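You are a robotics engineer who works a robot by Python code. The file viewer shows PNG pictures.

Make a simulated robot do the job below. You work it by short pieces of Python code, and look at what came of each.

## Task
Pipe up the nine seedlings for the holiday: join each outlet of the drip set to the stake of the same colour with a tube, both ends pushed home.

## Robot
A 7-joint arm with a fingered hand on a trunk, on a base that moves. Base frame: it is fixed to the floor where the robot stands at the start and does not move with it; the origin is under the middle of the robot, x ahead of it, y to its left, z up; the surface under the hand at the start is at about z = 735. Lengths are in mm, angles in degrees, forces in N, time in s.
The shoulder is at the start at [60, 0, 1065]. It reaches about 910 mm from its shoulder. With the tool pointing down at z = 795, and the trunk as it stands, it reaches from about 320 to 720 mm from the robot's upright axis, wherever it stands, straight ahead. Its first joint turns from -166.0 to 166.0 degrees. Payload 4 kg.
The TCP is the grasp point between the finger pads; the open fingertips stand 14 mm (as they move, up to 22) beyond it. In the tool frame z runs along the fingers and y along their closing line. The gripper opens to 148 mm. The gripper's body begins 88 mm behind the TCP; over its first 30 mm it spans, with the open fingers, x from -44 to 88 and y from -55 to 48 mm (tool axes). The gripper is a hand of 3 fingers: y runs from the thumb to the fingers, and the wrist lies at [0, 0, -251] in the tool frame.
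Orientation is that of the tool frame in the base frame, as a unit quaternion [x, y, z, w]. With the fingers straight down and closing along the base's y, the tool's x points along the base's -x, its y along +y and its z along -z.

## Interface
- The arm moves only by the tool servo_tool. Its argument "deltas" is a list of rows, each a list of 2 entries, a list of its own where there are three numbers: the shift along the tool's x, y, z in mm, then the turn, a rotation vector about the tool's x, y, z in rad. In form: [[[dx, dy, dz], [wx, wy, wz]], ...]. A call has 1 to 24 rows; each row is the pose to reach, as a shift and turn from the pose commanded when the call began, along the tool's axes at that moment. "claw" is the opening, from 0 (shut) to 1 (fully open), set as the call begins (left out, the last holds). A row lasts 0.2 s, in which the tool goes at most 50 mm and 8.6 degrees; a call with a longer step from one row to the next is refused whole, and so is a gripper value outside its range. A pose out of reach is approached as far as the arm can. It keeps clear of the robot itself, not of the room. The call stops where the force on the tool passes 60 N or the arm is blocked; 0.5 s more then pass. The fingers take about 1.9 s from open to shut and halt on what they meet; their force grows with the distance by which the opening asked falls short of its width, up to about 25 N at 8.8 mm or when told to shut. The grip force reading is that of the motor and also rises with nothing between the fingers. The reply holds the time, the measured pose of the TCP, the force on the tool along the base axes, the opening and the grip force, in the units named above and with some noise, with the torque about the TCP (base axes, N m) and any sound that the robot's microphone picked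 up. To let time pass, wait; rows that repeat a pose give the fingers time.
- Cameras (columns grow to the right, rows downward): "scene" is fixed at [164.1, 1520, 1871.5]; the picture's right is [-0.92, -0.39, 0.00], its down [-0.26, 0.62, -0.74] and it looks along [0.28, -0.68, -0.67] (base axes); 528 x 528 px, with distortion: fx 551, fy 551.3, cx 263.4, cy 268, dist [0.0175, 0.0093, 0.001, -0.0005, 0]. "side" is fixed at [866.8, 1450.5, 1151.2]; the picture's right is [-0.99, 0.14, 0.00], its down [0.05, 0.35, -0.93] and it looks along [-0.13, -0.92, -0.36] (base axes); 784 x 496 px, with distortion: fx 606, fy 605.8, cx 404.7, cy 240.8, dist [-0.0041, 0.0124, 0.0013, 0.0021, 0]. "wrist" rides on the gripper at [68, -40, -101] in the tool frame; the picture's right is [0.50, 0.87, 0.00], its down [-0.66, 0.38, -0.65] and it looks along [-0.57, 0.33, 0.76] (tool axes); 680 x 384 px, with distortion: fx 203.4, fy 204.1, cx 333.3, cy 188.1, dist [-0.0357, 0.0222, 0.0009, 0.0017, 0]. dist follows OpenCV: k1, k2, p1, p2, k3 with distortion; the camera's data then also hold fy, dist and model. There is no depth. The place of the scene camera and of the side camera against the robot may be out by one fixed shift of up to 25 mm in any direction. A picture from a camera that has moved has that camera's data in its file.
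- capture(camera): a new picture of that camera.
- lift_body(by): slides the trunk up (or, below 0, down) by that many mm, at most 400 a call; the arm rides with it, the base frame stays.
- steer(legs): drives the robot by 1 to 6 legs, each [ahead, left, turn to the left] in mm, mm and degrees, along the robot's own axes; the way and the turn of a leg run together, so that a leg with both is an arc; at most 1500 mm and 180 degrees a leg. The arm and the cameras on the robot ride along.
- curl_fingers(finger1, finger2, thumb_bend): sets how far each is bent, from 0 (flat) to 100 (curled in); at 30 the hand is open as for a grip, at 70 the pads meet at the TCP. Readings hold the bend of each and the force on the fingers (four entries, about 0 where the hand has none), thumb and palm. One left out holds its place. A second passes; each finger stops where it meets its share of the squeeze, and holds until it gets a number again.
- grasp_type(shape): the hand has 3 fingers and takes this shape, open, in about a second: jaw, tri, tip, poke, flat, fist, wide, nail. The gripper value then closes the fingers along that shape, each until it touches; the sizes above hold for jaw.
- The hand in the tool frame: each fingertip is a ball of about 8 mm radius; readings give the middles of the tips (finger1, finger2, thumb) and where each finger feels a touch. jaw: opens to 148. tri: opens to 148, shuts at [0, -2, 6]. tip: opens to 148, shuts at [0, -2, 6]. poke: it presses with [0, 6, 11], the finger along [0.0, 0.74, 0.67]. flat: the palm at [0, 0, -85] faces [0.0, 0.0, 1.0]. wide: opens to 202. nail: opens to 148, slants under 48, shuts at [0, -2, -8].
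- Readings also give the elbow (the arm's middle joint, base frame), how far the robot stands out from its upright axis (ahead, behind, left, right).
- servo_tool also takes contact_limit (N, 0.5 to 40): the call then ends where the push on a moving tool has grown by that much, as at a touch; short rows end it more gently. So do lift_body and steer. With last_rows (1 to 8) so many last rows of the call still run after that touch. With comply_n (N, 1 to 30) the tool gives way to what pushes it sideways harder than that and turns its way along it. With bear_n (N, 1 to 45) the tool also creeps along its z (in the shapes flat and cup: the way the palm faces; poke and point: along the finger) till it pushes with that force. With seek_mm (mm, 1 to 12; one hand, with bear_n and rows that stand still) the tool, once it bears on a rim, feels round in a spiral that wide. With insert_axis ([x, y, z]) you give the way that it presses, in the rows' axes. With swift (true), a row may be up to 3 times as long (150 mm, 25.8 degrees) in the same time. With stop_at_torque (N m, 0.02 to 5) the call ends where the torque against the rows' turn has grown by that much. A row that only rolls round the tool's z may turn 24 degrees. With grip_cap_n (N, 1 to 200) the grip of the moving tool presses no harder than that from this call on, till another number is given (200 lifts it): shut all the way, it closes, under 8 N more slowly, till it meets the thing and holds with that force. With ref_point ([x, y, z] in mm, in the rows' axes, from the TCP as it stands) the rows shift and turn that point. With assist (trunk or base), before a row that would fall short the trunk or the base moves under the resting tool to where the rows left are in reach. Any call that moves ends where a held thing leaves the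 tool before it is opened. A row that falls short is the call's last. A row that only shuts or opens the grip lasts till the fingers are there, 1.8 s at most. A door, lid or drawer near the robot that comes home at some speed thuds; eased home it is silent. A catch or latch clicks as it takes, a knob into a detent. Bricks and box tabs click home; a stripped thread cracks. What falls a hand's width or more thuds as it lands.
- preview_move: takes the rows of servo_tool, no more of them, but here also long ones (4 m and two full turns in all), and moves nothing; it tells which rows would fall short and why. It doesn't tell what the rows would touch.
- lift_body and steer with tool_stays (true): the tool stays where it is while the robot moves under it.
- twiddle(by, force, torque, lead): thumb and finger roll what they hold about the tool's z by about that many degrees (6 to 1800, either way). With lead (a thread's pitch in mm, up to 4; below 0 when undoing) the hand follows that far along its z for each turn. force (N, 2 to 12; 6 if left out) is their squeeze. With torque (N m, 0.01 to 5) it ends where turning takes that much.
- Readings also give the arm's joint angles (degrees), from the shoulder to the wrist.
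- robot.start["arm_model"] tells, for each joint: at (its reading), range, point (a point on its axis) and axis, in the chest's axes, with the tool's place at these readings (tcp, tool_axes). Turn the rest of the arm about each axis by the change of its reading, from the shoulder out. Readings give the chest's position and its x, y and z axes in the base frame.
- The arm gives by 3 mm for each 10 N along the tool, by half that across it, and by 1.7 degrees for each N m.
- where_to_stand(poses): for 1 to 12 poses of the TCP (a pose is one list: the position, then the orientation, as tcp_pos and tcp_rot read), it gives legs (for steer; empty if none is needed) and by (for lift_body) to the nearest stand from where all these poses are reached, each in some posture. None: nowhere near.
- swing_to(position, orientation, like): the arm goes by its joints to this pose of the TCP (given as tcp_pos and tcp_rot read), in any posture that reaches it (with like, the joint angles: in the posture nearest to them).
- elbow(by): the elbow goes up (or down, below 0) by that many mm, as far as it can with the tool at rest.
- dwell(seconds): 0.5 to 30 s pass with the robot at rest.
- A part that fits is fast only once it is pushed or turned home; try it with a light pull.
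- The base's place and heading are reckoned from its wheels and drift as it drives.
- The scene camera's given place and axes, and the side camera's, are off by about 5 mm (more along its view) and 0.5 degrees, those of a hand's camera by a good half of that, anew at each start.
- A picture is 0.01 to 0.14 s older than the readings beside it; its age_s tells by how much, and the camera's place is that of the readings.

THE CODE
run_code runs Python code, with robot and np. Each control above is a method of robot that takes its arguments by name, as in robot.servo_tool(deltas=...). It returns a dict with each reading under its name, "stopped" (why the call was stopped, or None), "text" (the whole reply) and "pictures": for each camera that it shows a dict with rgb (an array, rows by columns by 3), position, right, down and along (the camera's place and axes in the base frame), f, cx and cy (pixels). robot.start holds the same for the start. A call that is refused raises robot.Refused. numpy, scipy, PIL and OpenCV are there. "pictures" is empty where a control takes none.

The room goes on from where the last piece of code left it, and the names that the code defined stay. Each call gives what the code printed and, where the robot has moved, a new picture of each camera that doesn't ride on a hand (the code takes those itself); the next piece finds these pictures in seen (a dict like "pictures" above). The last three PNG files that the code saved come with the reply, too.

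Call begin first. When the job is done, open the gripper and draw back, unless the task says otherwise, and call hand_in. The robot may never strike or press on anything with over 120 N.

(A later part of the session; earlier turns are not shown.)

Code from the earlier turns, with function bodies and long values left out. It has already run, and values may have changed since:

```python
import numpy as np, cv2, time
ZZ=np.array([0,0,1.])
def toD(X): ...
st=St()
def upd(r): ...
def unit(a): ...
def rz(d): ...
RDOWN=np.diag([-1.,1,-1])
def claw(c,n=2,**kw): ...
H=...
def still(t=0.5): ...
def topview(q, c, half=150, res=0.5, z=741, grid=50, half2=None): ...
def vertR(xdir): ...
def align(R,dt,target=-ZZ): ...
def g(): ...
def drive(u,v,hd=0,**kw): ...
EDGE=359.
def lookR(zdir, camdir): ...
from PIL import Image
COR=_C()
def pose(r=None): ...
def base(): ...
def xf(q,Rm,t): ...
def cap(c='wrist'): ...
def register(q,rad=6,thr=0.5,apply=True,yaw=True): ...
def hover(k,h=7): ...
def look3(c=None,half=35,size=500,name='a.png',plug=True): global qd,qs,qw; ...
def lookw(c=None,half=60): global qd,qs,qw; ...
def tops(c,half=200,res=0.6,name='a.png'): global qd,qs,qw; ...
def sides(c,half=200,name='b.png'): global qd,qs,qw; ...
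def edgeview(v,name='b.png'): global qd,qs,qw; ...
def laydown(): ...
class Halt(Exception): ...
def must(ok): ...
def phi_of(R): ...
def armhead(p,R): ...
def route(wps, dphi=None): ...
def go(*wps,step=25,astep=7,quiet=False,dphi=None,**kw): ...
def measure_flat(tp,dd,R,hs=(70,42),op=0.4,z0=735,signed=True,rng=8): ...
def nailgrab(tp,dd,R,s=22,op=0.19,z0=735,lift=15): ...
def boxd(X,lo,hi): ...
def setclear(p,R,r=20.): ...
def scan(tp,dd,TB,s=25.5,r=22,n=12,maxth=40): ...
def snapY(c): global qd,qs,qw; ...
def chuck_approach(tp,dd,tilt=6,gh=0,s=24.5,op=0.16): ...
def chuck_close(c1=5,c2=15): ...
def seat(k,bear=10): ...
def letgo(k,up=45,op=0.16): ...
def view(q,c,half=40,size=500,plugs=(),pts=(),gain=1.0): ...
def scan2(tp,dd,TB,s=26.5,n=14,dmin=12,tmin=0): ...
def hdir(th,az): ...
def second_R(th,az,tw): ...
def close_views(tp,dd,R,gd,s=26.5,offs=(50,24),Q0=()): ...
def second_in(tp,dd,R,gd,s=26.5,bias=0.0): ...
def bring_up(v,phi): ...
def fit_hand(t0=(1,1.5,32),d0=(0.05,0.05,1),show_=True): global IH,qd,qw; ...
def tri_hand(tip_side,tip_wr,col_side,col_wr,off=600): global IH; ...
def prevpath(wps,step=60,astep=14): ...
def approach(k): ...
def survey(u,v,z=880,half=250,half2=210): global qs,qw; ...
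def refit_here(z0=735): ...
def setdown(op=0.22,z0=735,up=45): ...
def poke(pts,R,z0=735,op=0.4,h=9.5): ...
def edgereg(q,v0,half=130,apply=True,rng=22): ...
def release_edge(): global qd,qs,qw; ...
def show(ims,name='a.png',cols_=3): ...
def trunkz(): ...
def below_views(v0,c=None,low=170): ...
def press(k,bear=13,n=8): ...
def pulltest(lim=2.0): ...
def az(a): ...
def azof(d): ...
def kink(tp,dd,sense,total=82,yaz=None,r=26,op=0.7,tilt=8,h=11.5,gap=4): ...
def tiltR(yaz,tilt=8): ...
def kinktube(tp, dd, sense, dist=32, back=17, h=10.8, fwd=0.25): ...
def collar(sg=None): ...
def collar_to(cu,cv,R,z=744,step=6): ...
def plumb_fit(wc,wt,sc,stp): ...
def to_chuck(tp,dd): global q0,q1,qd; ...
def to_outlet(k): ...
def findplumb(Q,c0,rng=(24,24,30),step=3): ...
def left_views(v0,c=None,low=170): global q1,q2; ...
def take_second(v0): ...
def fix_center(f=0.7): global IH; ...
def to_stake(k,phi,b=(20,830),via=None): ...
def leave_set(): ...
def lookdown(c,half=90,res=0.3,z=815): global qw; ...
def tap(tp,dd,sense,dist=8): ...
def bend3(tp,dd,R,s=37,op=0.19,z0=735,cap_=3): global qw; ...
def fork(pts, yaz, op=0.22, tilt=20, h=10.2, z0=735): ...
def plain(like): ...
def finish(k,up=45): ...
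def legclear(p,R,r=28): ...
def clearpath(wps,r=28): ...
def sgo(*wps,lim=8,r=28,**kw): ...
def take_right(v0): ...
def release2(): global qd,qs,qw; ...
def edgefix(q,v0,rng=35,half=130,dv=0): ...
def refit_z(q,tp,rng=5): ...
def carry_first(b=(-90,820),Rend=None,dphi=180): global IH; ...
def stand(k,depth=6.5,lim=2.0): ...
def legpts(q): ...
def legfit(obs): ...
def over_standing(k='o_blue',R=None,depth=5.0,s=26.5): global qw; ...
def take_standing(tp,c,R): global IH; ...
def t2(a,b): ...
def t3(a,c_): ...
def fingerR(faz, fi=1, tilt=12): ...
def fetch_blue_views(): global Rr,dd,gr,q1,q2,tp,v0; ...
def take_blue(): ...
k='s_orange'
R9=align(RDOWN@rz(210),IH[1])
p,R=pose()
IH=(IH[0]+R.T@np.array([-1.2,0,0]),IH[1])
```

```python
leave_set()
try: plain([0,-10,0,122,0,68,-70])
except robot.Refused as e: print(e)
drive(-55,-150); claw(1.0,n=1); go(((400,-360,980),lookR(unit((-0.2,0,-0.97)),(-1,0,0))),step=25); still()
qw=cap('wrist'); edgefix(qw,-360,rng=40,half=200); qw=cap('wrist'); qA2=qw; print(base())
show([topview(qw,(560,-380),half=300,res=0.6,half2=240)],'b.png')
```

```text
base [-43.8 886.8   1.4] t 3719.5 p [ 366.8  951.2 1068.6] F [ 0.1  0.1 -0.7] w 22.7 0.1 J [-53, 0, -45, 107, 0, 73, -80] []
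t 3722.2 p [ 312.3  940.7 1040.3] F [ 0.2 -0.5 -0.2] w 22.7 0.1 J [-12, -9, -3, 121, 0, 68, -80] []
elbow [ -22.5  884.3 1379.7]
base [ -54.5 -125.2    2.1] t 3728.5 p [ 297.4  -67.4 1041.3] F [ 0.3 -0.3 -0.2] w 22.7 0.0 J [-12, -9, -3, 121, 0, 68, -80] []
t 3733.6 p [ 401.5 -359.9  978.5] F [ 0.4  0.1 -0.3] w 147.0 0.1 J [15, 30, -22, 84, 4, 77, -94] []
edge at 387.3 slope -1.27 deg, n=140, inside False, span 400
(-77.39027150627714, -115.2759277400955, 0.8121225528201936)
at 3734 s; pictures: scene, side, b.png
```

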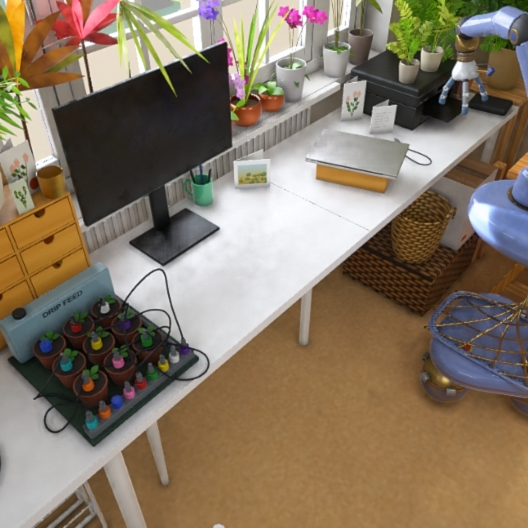

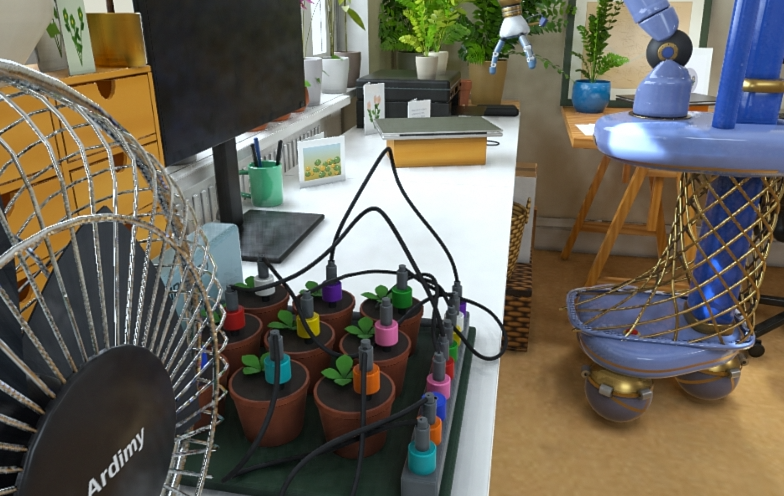

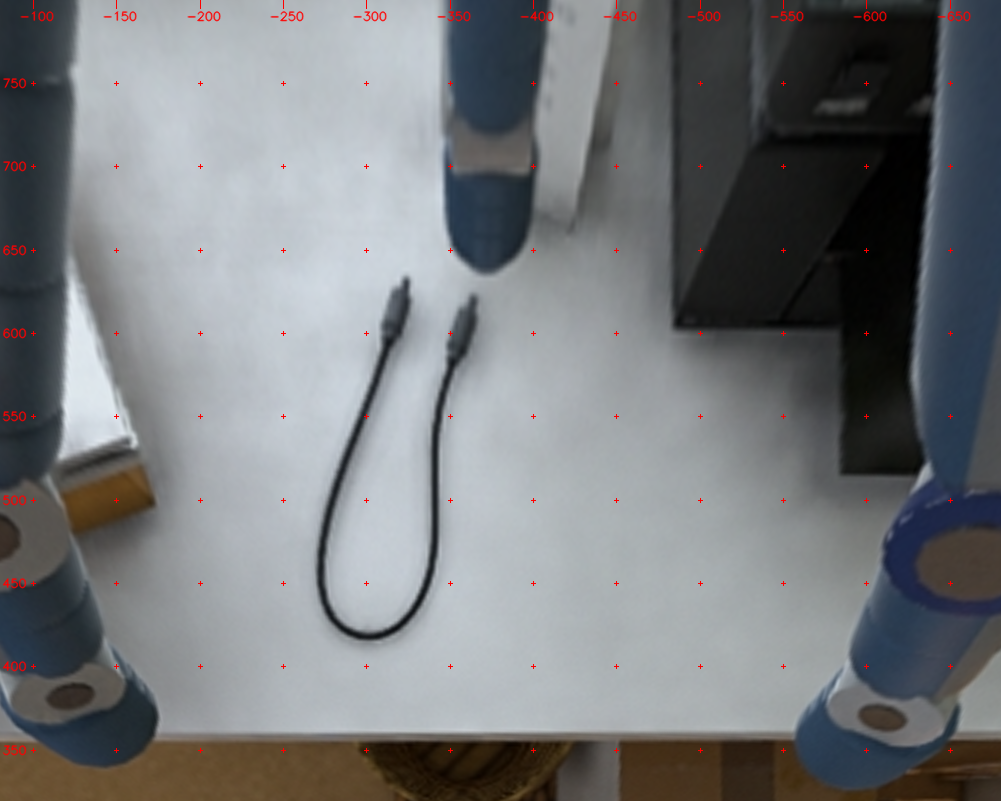

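```python
COR.t=COR.t+np.array([0,-9.,0]); claw(0.3,n=2)
dd=unit([0.97,-0.24,0]); R=vertR(-dd); CS=1; print(phi_of(R))
go(((420,-350,960),R),step=20,quiet=True); drive(-22,-165,tool_stays=True)
go(((560,-355,900),R),step=15,quiet=True); still(); qw=cap('wrist')
show([topview(qw,(620,-370),half=150,res=0.45,half2=150)],'b.png'); Image.fromarray(qw['rgb']).resize((1360,768),Image.LANCZOS).save('a.png'); print(st.r['joint angles'],toD(st.r['elbow']))
```

```text
13.897176315015358
base [ -25.5 -166.     1.2] t 3739.9 p [ 420.  -349.7  960.3] F [ 0.8 -0.2  0.2] w 45.6 0.0 J [14, 17, -16, 106, 6, 58, -106] []
[13.8, 42.1, -11.5, 76.2, 8.6, 62.4, -101.6] [ 332.3 -203.8 1267.3]
at 3743 s; pictures: scene, side, b.png, a.png
```

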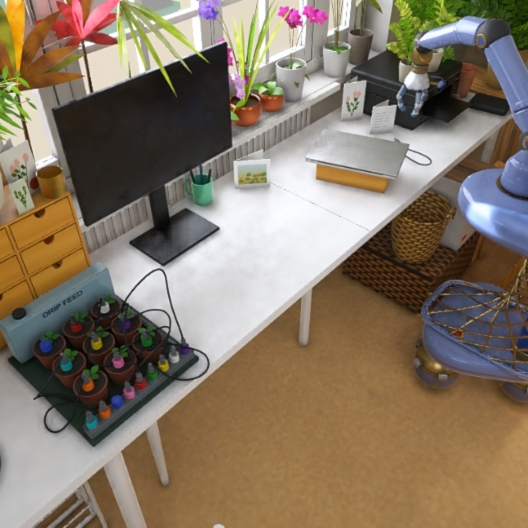

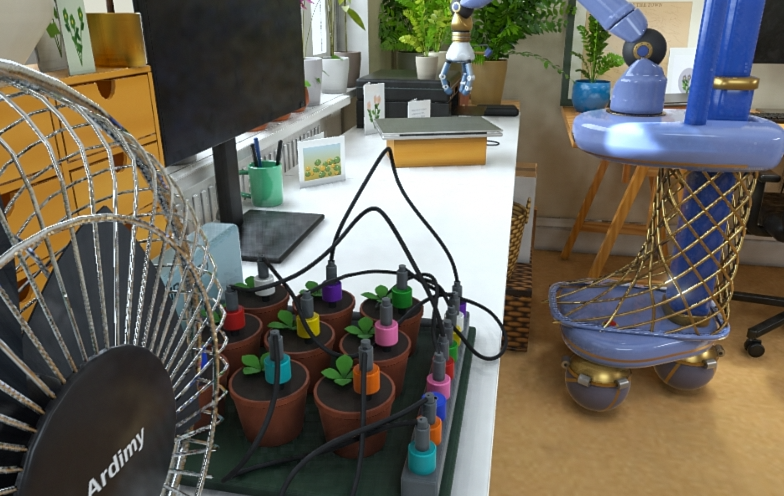

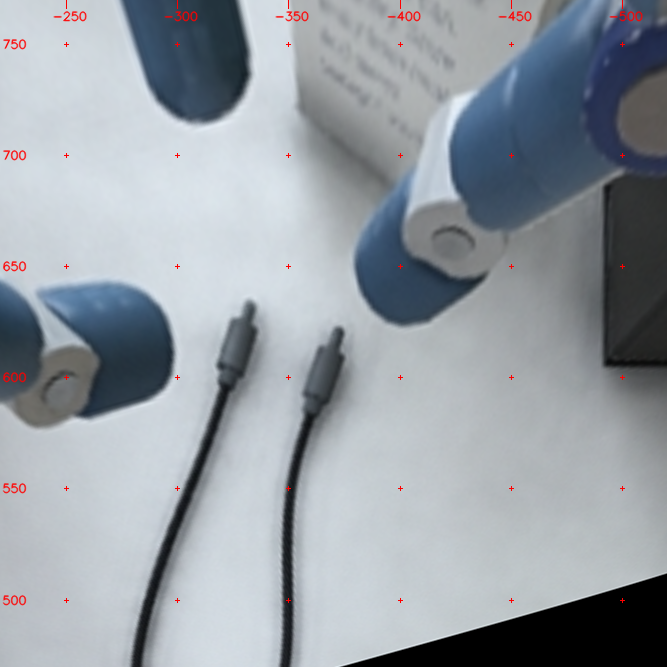

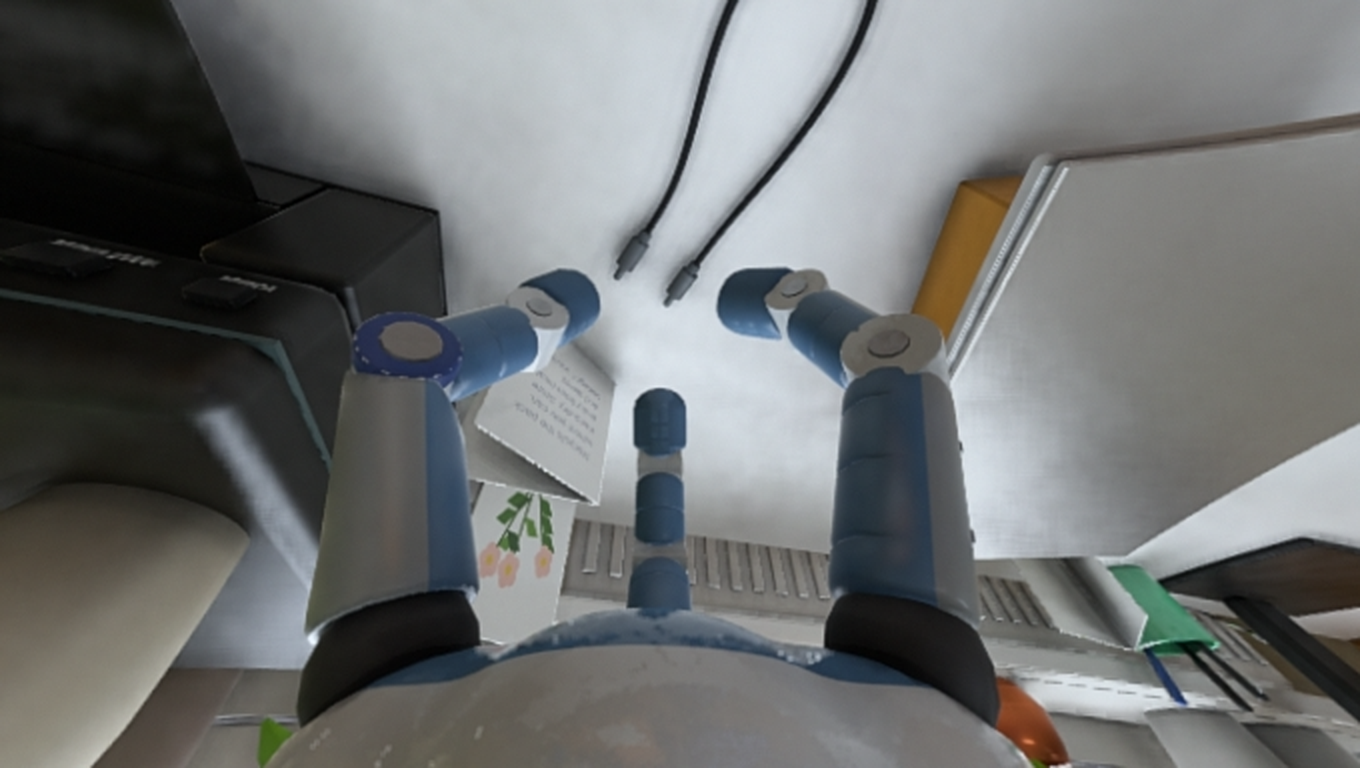

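```python
dd=unit([0.95,-0.31,0]); R=vertR(-dd)
tp,dd,s_=measure_flat((622,-373),dd,R,hs=(65,42),op=0.3); R=vertR(-dd)
if s_>2.5:
    ok=nailgrab(tp,dd,R,s=20.5,op=0.17,lift=12); print(ok); still(); qw=cap('wrist')
    show([view(qw,pose()[0],50,500,gain=1.2),cv2.resize(topview(qw,(580,-350),half=120,res=0.48),(500,500))],'b.png')
```

```text
[ 621.2 -370.4  742. ] [0.948, -0.319, 0.0] 4.73
[ 621.4 -370.2  742. ] [0.951, -0.31, 0.0] 4.57
touch z 1.2 [None, [-16.8, 9.5, 0.3], None]
w 16.0 [[13.0, 7.3, -9.1], [-12.8, 6.7, -9.2], [-0.2, -16.7, -8.4]] [3.0, 4.5, 0.0, 0.0, 6.4, 0.1] [[12.0, 1.0, -6.9], [-9.4, 3.4, -9.0], [1.3, -10.0, -8.2]]
True
at 3760 s; pictures: scene, side, a.png, b.png
```

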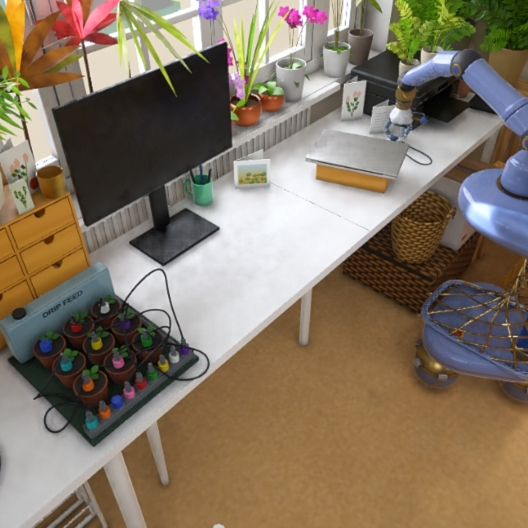

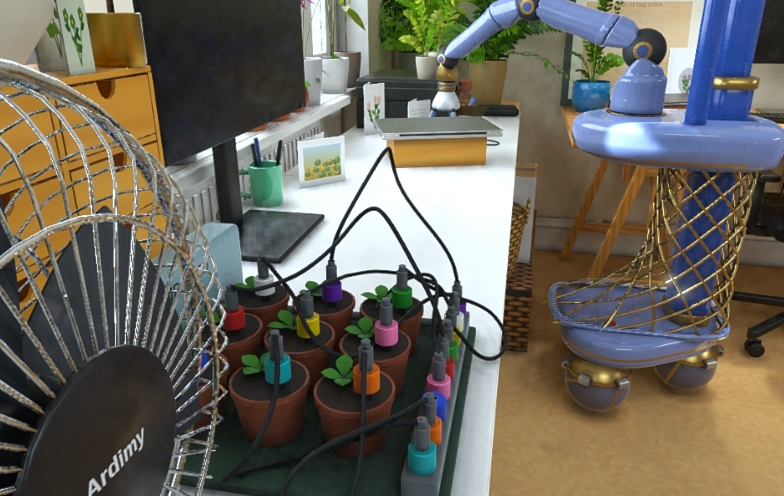

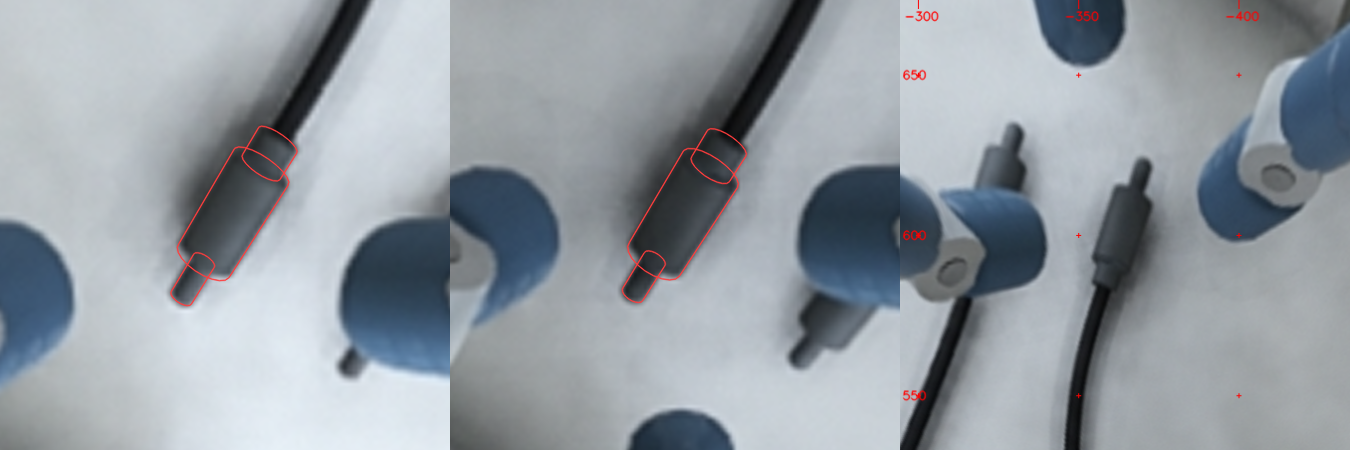

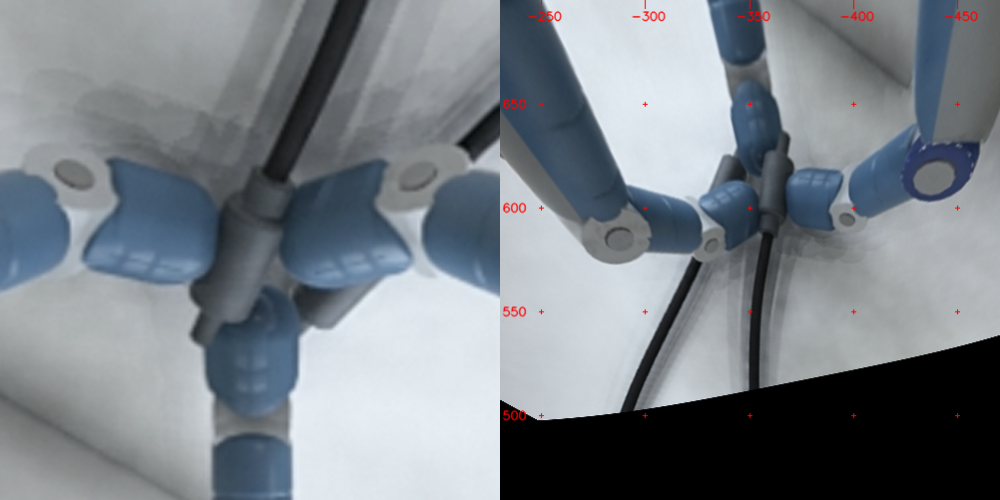

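```python
ims=[]
for cu,cv,ph in [(562,-378,50),(535,-415,95),(480,-455,140)]:
    collar_to(cu,cv,RDOWN@rz(ph),z=751,step=7); still(); g(); qs=cap('scene'); ims.append(topview(qs,(510,-400),half=200,res=0.85))
qw=cap('wrist'); show(ims,'a.png'); Image.fromarray(qw['rgb']).resize((1360,768),Image.LANCZOS).save('b.png')
```

```text
collar [ 562.6 -376.9  757.4]
w 16.0 [[13.0, 7.3, -9.1], [-11.5, 6.4, -9.5], [-0.2, -16.7, -8.4]] [3.1, 4.5] 6.4
collar [ 535.2 -414.7  758. ]
w 16.4 [[13.0, 7.3, -9.1], [-11.5, 6.4, -9.5], [-0.2, -16.7, -8.4]] [3.8, 4.7] 7.7
collar [ 480.5 -455.1  760.1]
w 16.2 [[13.0, 7.3, -9.1], [-11.5, 6.4, -9.5], [-0.2, -16.7, -8.4]] [3.2, 4.7] 7.3
at 3771 s; pictures: scene, side, a.png, b.png
```

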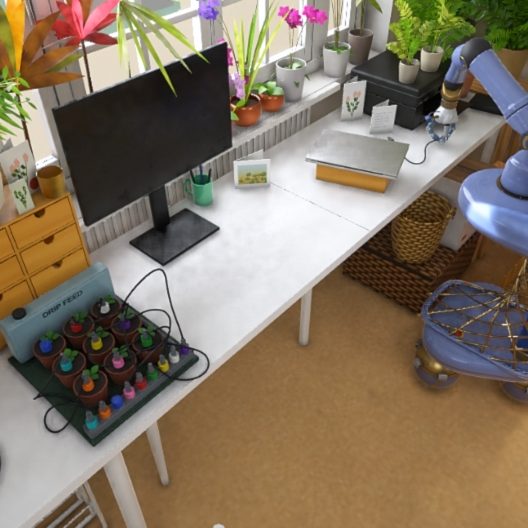

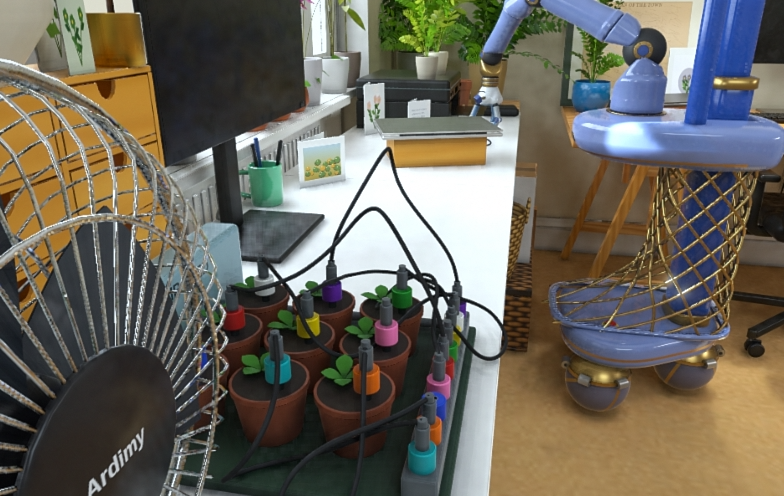

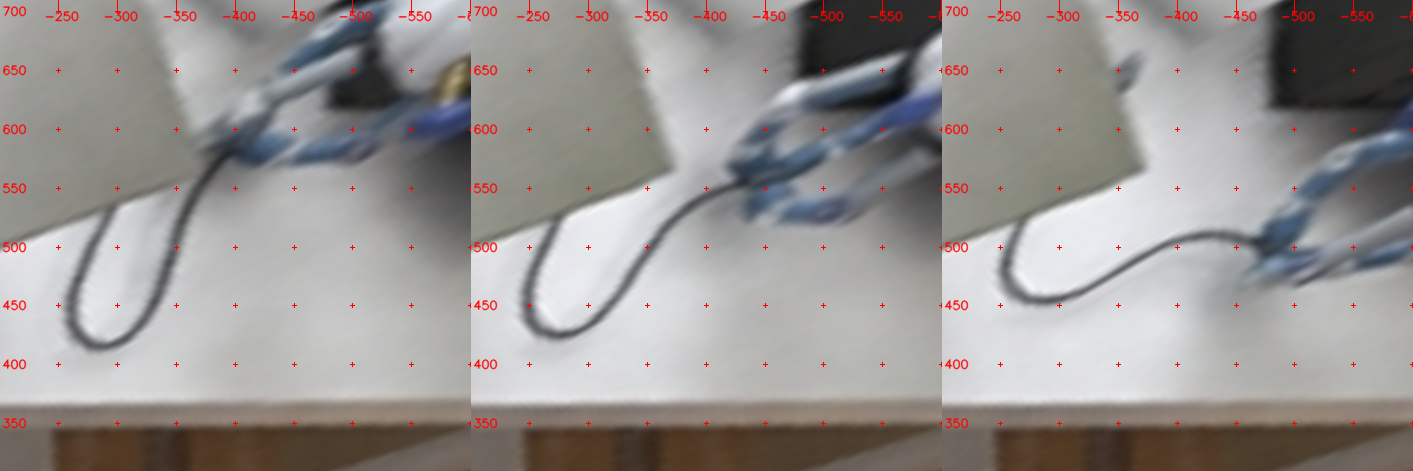

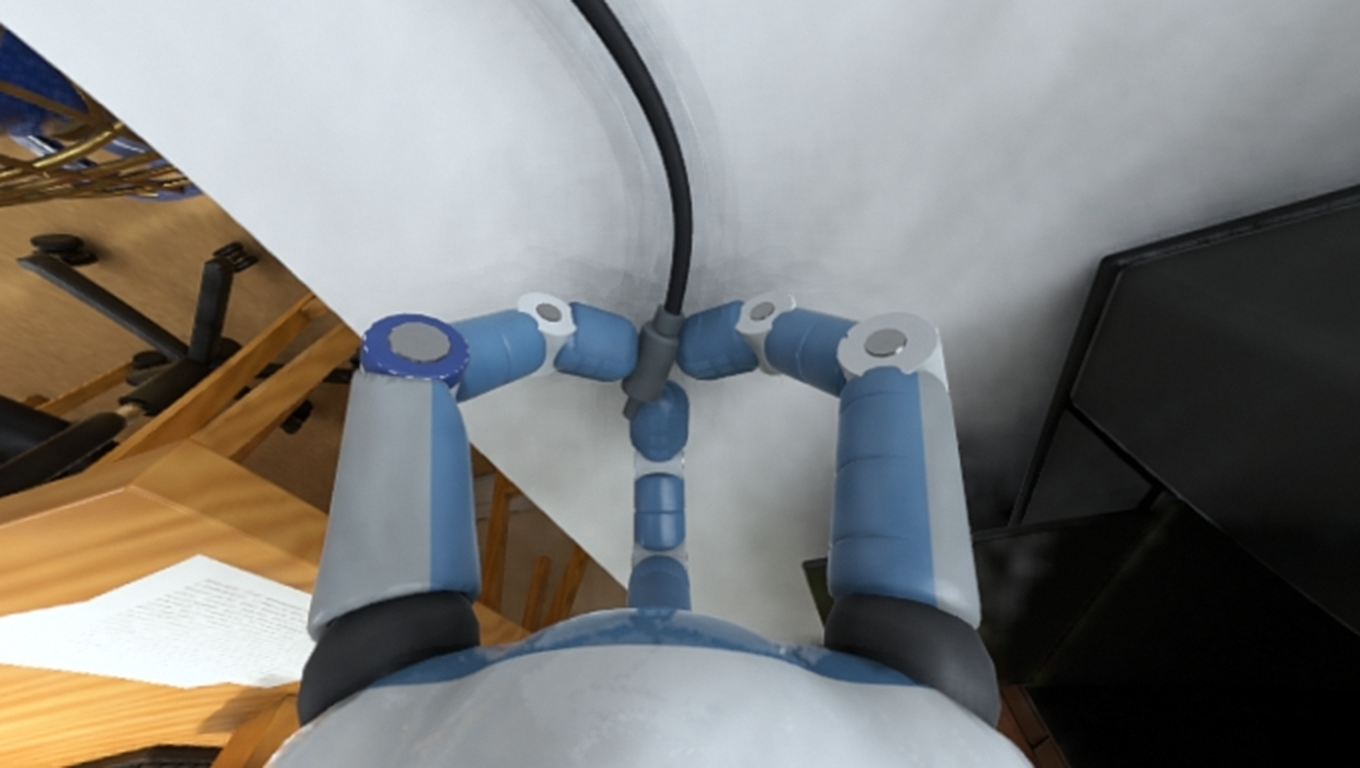

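```python
ims=[]
for cu,cv,ph in [(430,-540,140),(418,-630,135)]:
    collar_to(cu,cv,RDOWN@rz(ph),z=751,step=9); still(); g(); qs=cap('scene'); qw=cap('wrist'); ims.append(topview(qs,(500,-480),half=200,res=0.8))
show(ims,'a.png'); print(st.r['joint angles'])
```

```text
collar [ 428.  -543.   759.7]
w 16.1 [[13.0, 7.3, -9.1], [-11.5, 6.4, -9.5], [-0.2, -16.7, -8.4]] [3.4, 4.5] 7.1
collar [ 419.1 -629.4  757.9]
w 15.5 [[13.0, 7.3, -9.1], [-13.0, 7.0, -8.6], [0.5, -16.1, -7.8]] [3.7, 4.2] 7.0
[37.4, 68.7, -33.2, 60.4, 36.1, 60.1, -24.5]
at 3782 s; pictures: scene, side, a.png
```

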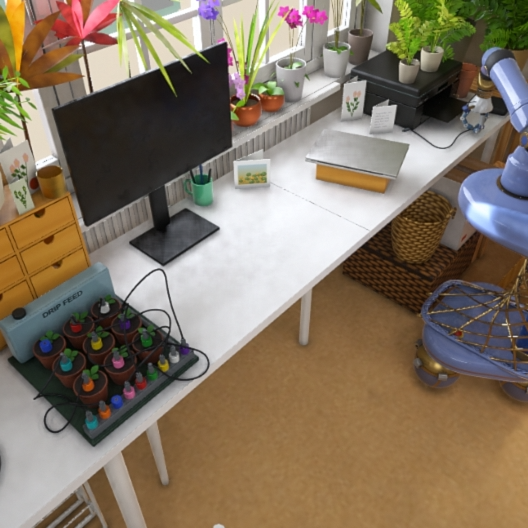

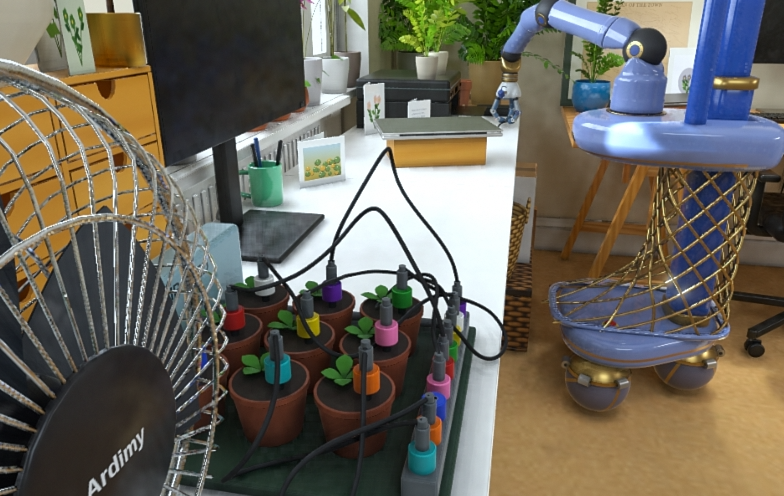

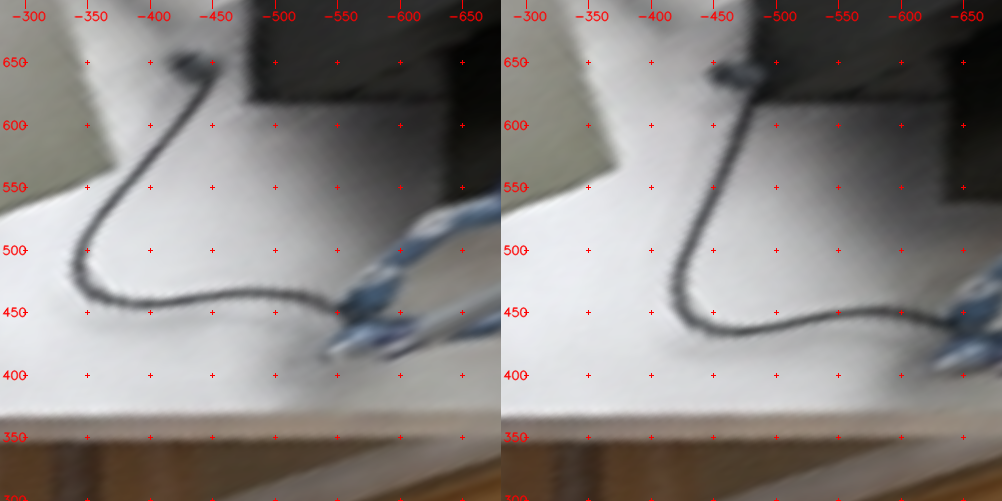

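```python
ims=[]
for cu,cv,ph in [(390,-600,100),(388,-510,92),(390,-430,92)]:
    collar_to(cu,cv,RDOWN@rz(ph),z=751,step=8); still(); g(); qs=cap('scene'); qw=cap('wrist'); ims.append(topview(qs,(500,-420),half=200,res=0.85))
show(ims,'a.png'); Image.fromarray(qw['rgb']).resize((1360,768),Image.LANCZOS).save('b.png')
```

```text
collar [ 391.  -600.5  760.4]
w 15.2 [[13.0, 7.3, -9.1], [-13.0, 7.0, -8.6], [0.5, -16.1, -7.8]] [4.0, 4.7] 7.5
collar [ 386.2 -509.8  758.2]
w 15.2 [[13.0, 7.3, -9.1], [-13.0, 7.0, -8.6], [0.7, -15.9, -8.2]] [4.3, 4.9] 8.1
collar [ 389.9 -429.2  760. ]
w 15.2 [[13.0, 7.3, -9.1], [-11.4, 6.8, -8.7], [0.7, -15.9, -8.2]] [4.4, 5.0] 8.0
at 3791 s; pictures: scene, side, a.png, b.png
```

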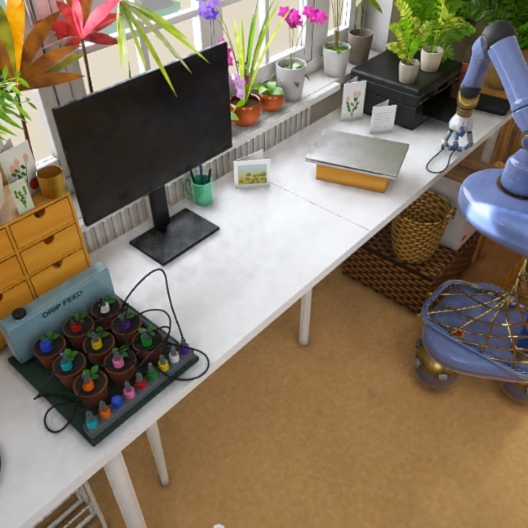

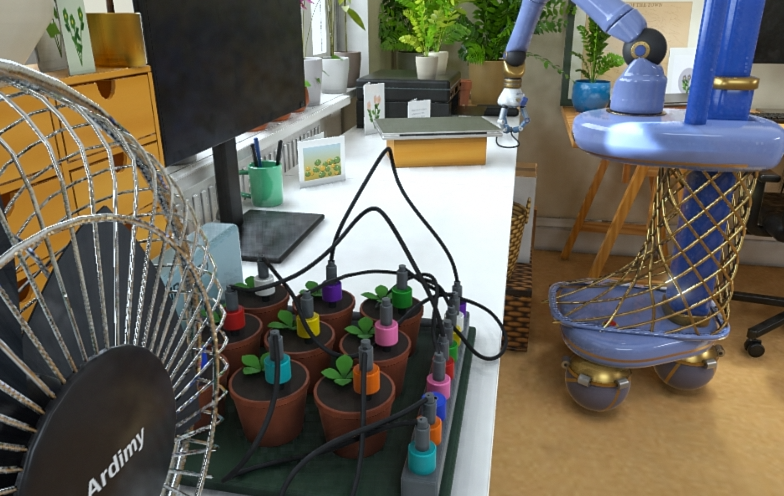

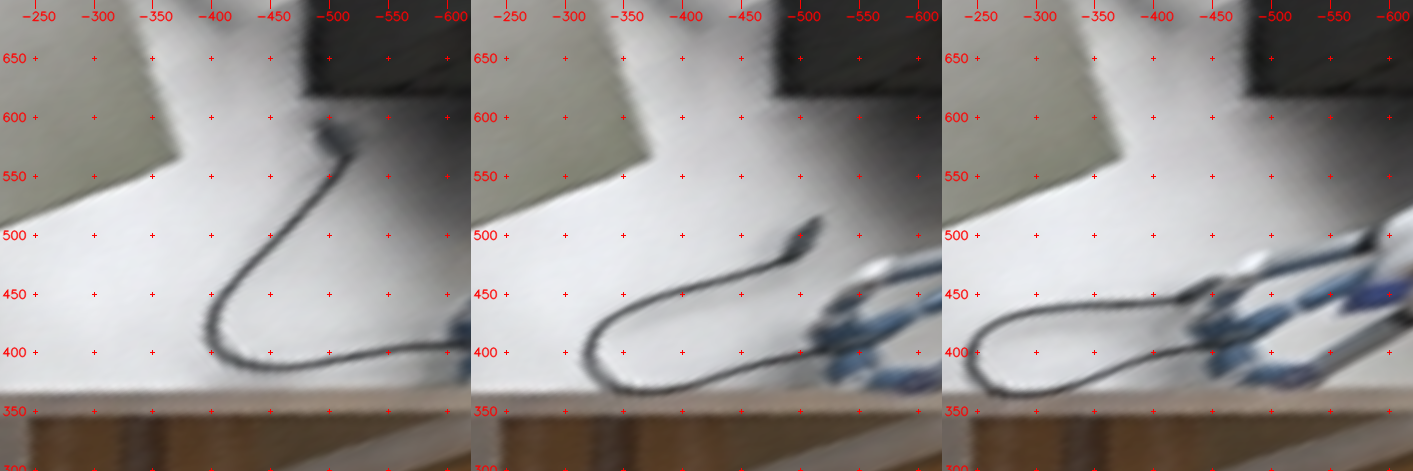

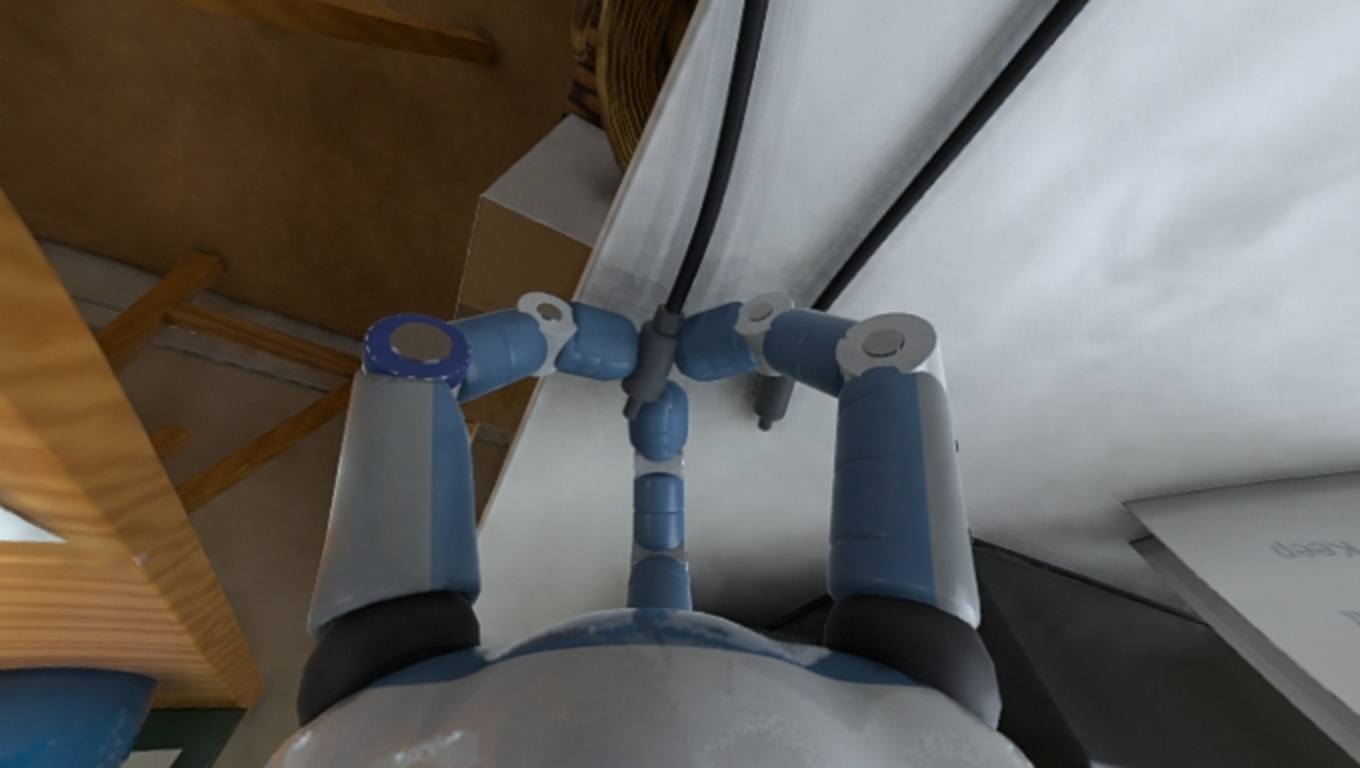

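```python
ims=[]
for cu,cv,ph in [(398,-430,135),(412,-412,175),(432,-375,208)]:
    collar_to(cu,cv,RDOWN@rz(ph),z=751,step=6); still(); g(); qs=cap('scene'); qw=cap('wrist'); ims.append(topview(qs,(500,-420),half=200,res=0.85))
show(ims,'a.png'); show([topview(qw,(450,-430),half=150,res=0.5,half2=110)],'b.png')
```

```text
collar [ 399.  -430.7  758.7]
w 15.3 [[13.0, 7.3, -9.1], [-11.4, 6.8, -8.7], [-0.1, -15.6, -8.3]] [3.8, 4.9] 7.4
collar [ 410.9 -412.9  758.7]
w 15.2 [[13.0, 7.3, -9.1], [-11.4, 6.8, -8.7], [-0.1, -15.6, -8.3]] [3.6, 5.2] 7.2
collar [ 433.6 -374.7  759.5]
w 15.5 [[13.0, 7.3, -9.1], [-11.4, 6.8, -8.7], [-0.1, -15.6, -8.3]] [3.8, 5.6] 7.7
at 3800 s; pictures: scene, side, a.png, b.png
```

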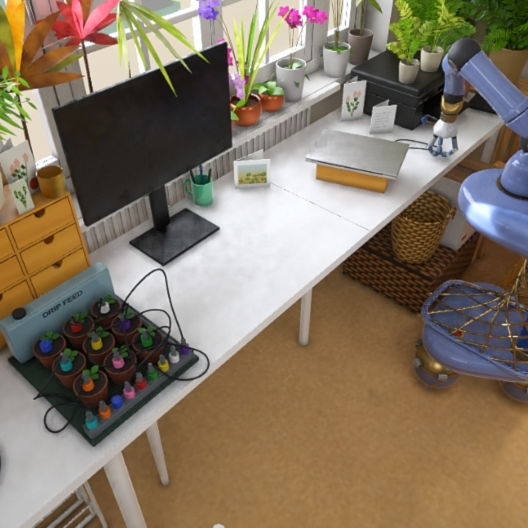

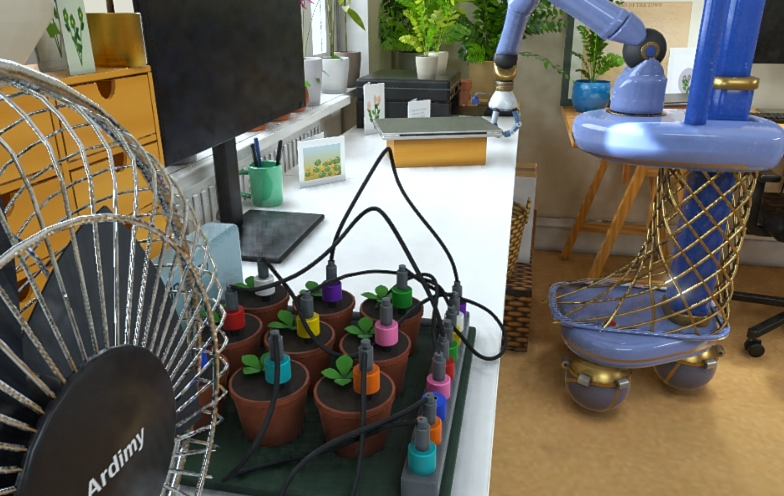

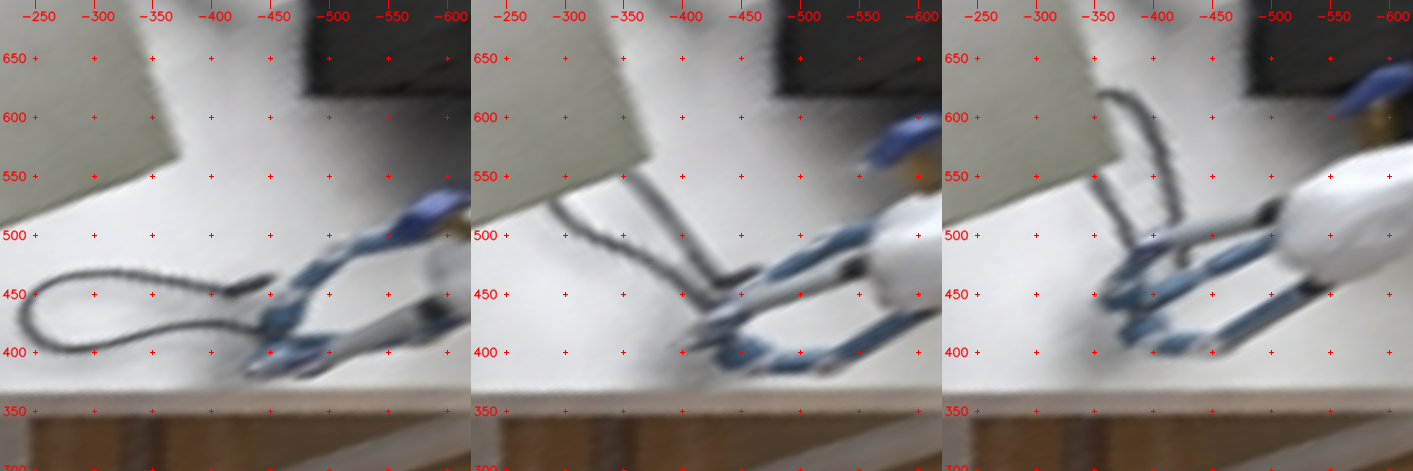

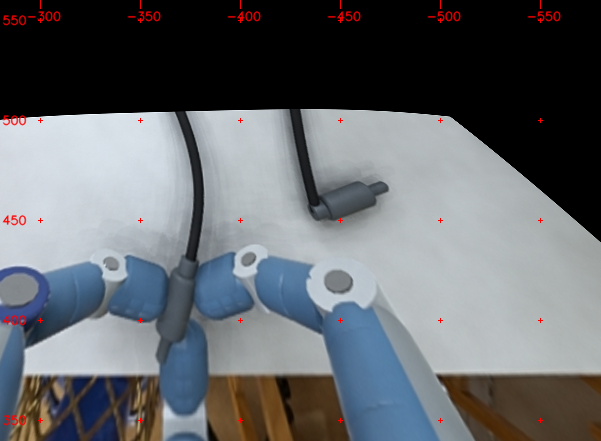

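```python
collar_to(445,-330,RDOWN@rz(226),z=750,step=6); setdown(op=0.18,up=70); upd(robot.grasp_type(shape='jaw')); claw(0.35,n=1)
dd=az(287); R=vertR(dd); CS=-1; print(phi_of(R))
go(((440,-420,860),R),step=15,astep=7,quiet=True); still(); print(st.r['joint angles'],toD(st.r['elbow']))
qw=cap('wrist'); edgereg(qw,-420,half=90,rng=20,apply=False); show([topview(qw,(470,-420),half=150,res=0.45,half2=140)],'b.png')
```

```text
collar [ 445.2 -329.   758.4]
-107.00000000000001
[-9.7, 52.4, -64.4, 99.5, 52.4, 64.0, 92.2] [ 359.7 -121.7 1236.2]
edge at 363.5 slope -0.31 deg, n=26, inside True, span 162
at 3813 s; pictures: scene, side, b.png
```

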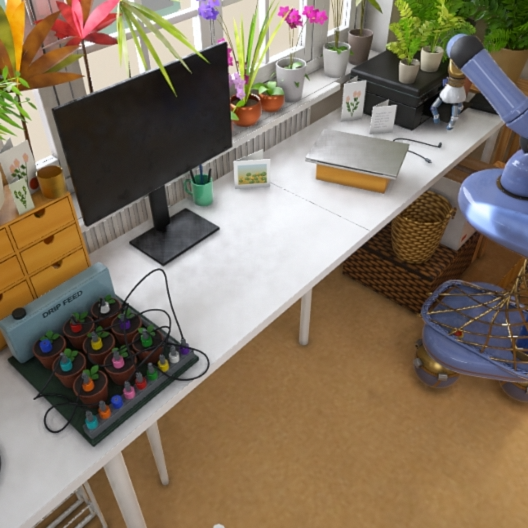

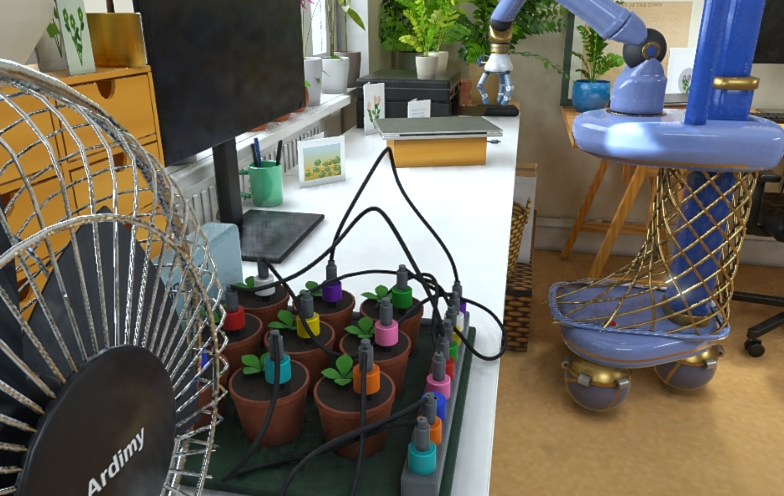

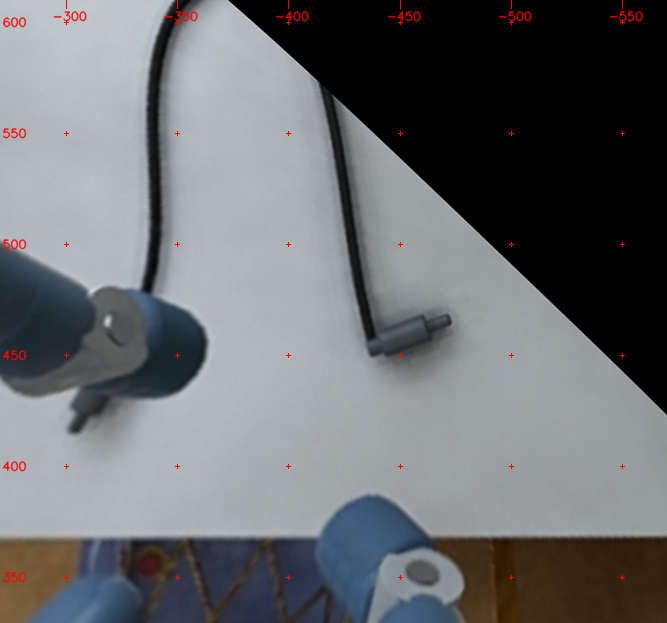

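```python
import inspect
print(pose())
```

```text
(array([ 439.6, -419.9,  862.3]), array([[ 0.3, -1. , -0. ],
       [-1. , -0.3, -0. ],
       [ 0. ,  0. , -1. ]]))
at 3813 s; pictures: none, as the robot has not moved
```

```python
qw=cap('wrist')
x=edgereg(qw,-420,half=90,rng=20,apply=True)
print(pose()[0])
dd=az(287); R=vertR(dd); CS=-1
print(phi_of(R), phi_of(pose()[1]))
off=np.array([EDGE-x[0],0]) if x is not None else np.zeros(2)
tp,dd,s_=measure_flat(np.array([466,-473])+off,dd,R,hs=(75,55),op=0.3)
```

```text
edge at 363.5 slope -0.26 deg, n=26, inside True, span 162
[ 435.1 -419.9  862.3]
-107.00000000000001 -106.91894350367001
[ 464.  -473.3  742. ] [0.319, -0.948, 0.0] 3.02
[ 461.5 -472.5  742. ] [0.331, -0.944, 0.0] 2.95
at 3817 s; pictures: scene, side, a.png
```

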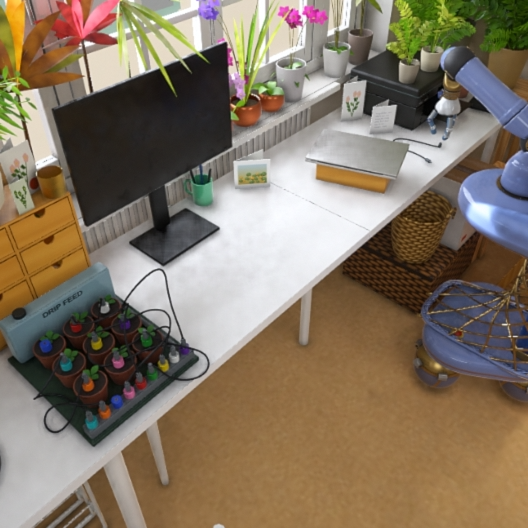

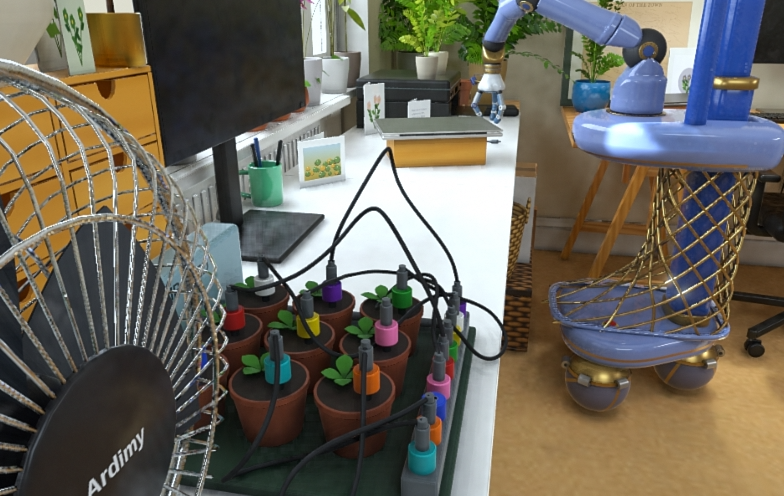

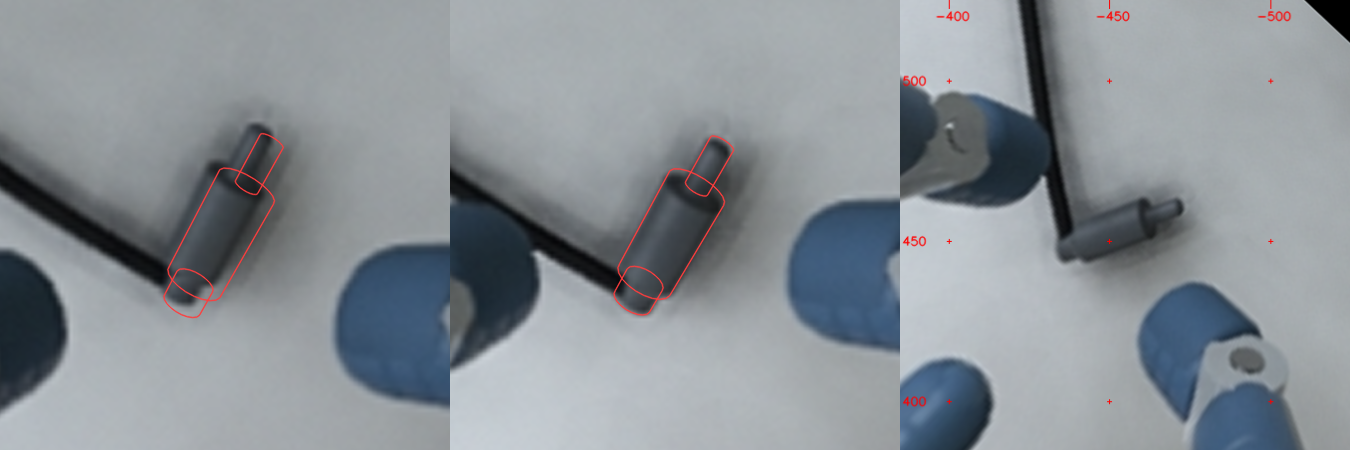

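```python
ok=nailgrab(tp,dd,vertR(dd),s=21,op=0.18,lift=10); print(ok)
qw=cap('wrist'); qs=cap('scene')
show([view(qw,collar(),60,500),cv2.resize(topview(qw,(480,-400,735),half=170,res=0.68),(500,500))],'a.png')
```

```text
touch z 0.4 [[13.7, 10.0, 0.4], [-14.9, 9.3, -0.6], None]
w 14.9 [[12.8, 7.7, -9.2], [-11.9, 6.4, -9.3], [0.2, -15.7, -9.2]] [4.6, 3.4, 0.1, 0.0, 6.5, 0.0] [[9.0, 3.0, -8.8], [-10.3, -0.2, -8.7], [-0.9, -10.3, -7.6]]
True
at 3830 s; pictures: scene, side, a.png
```

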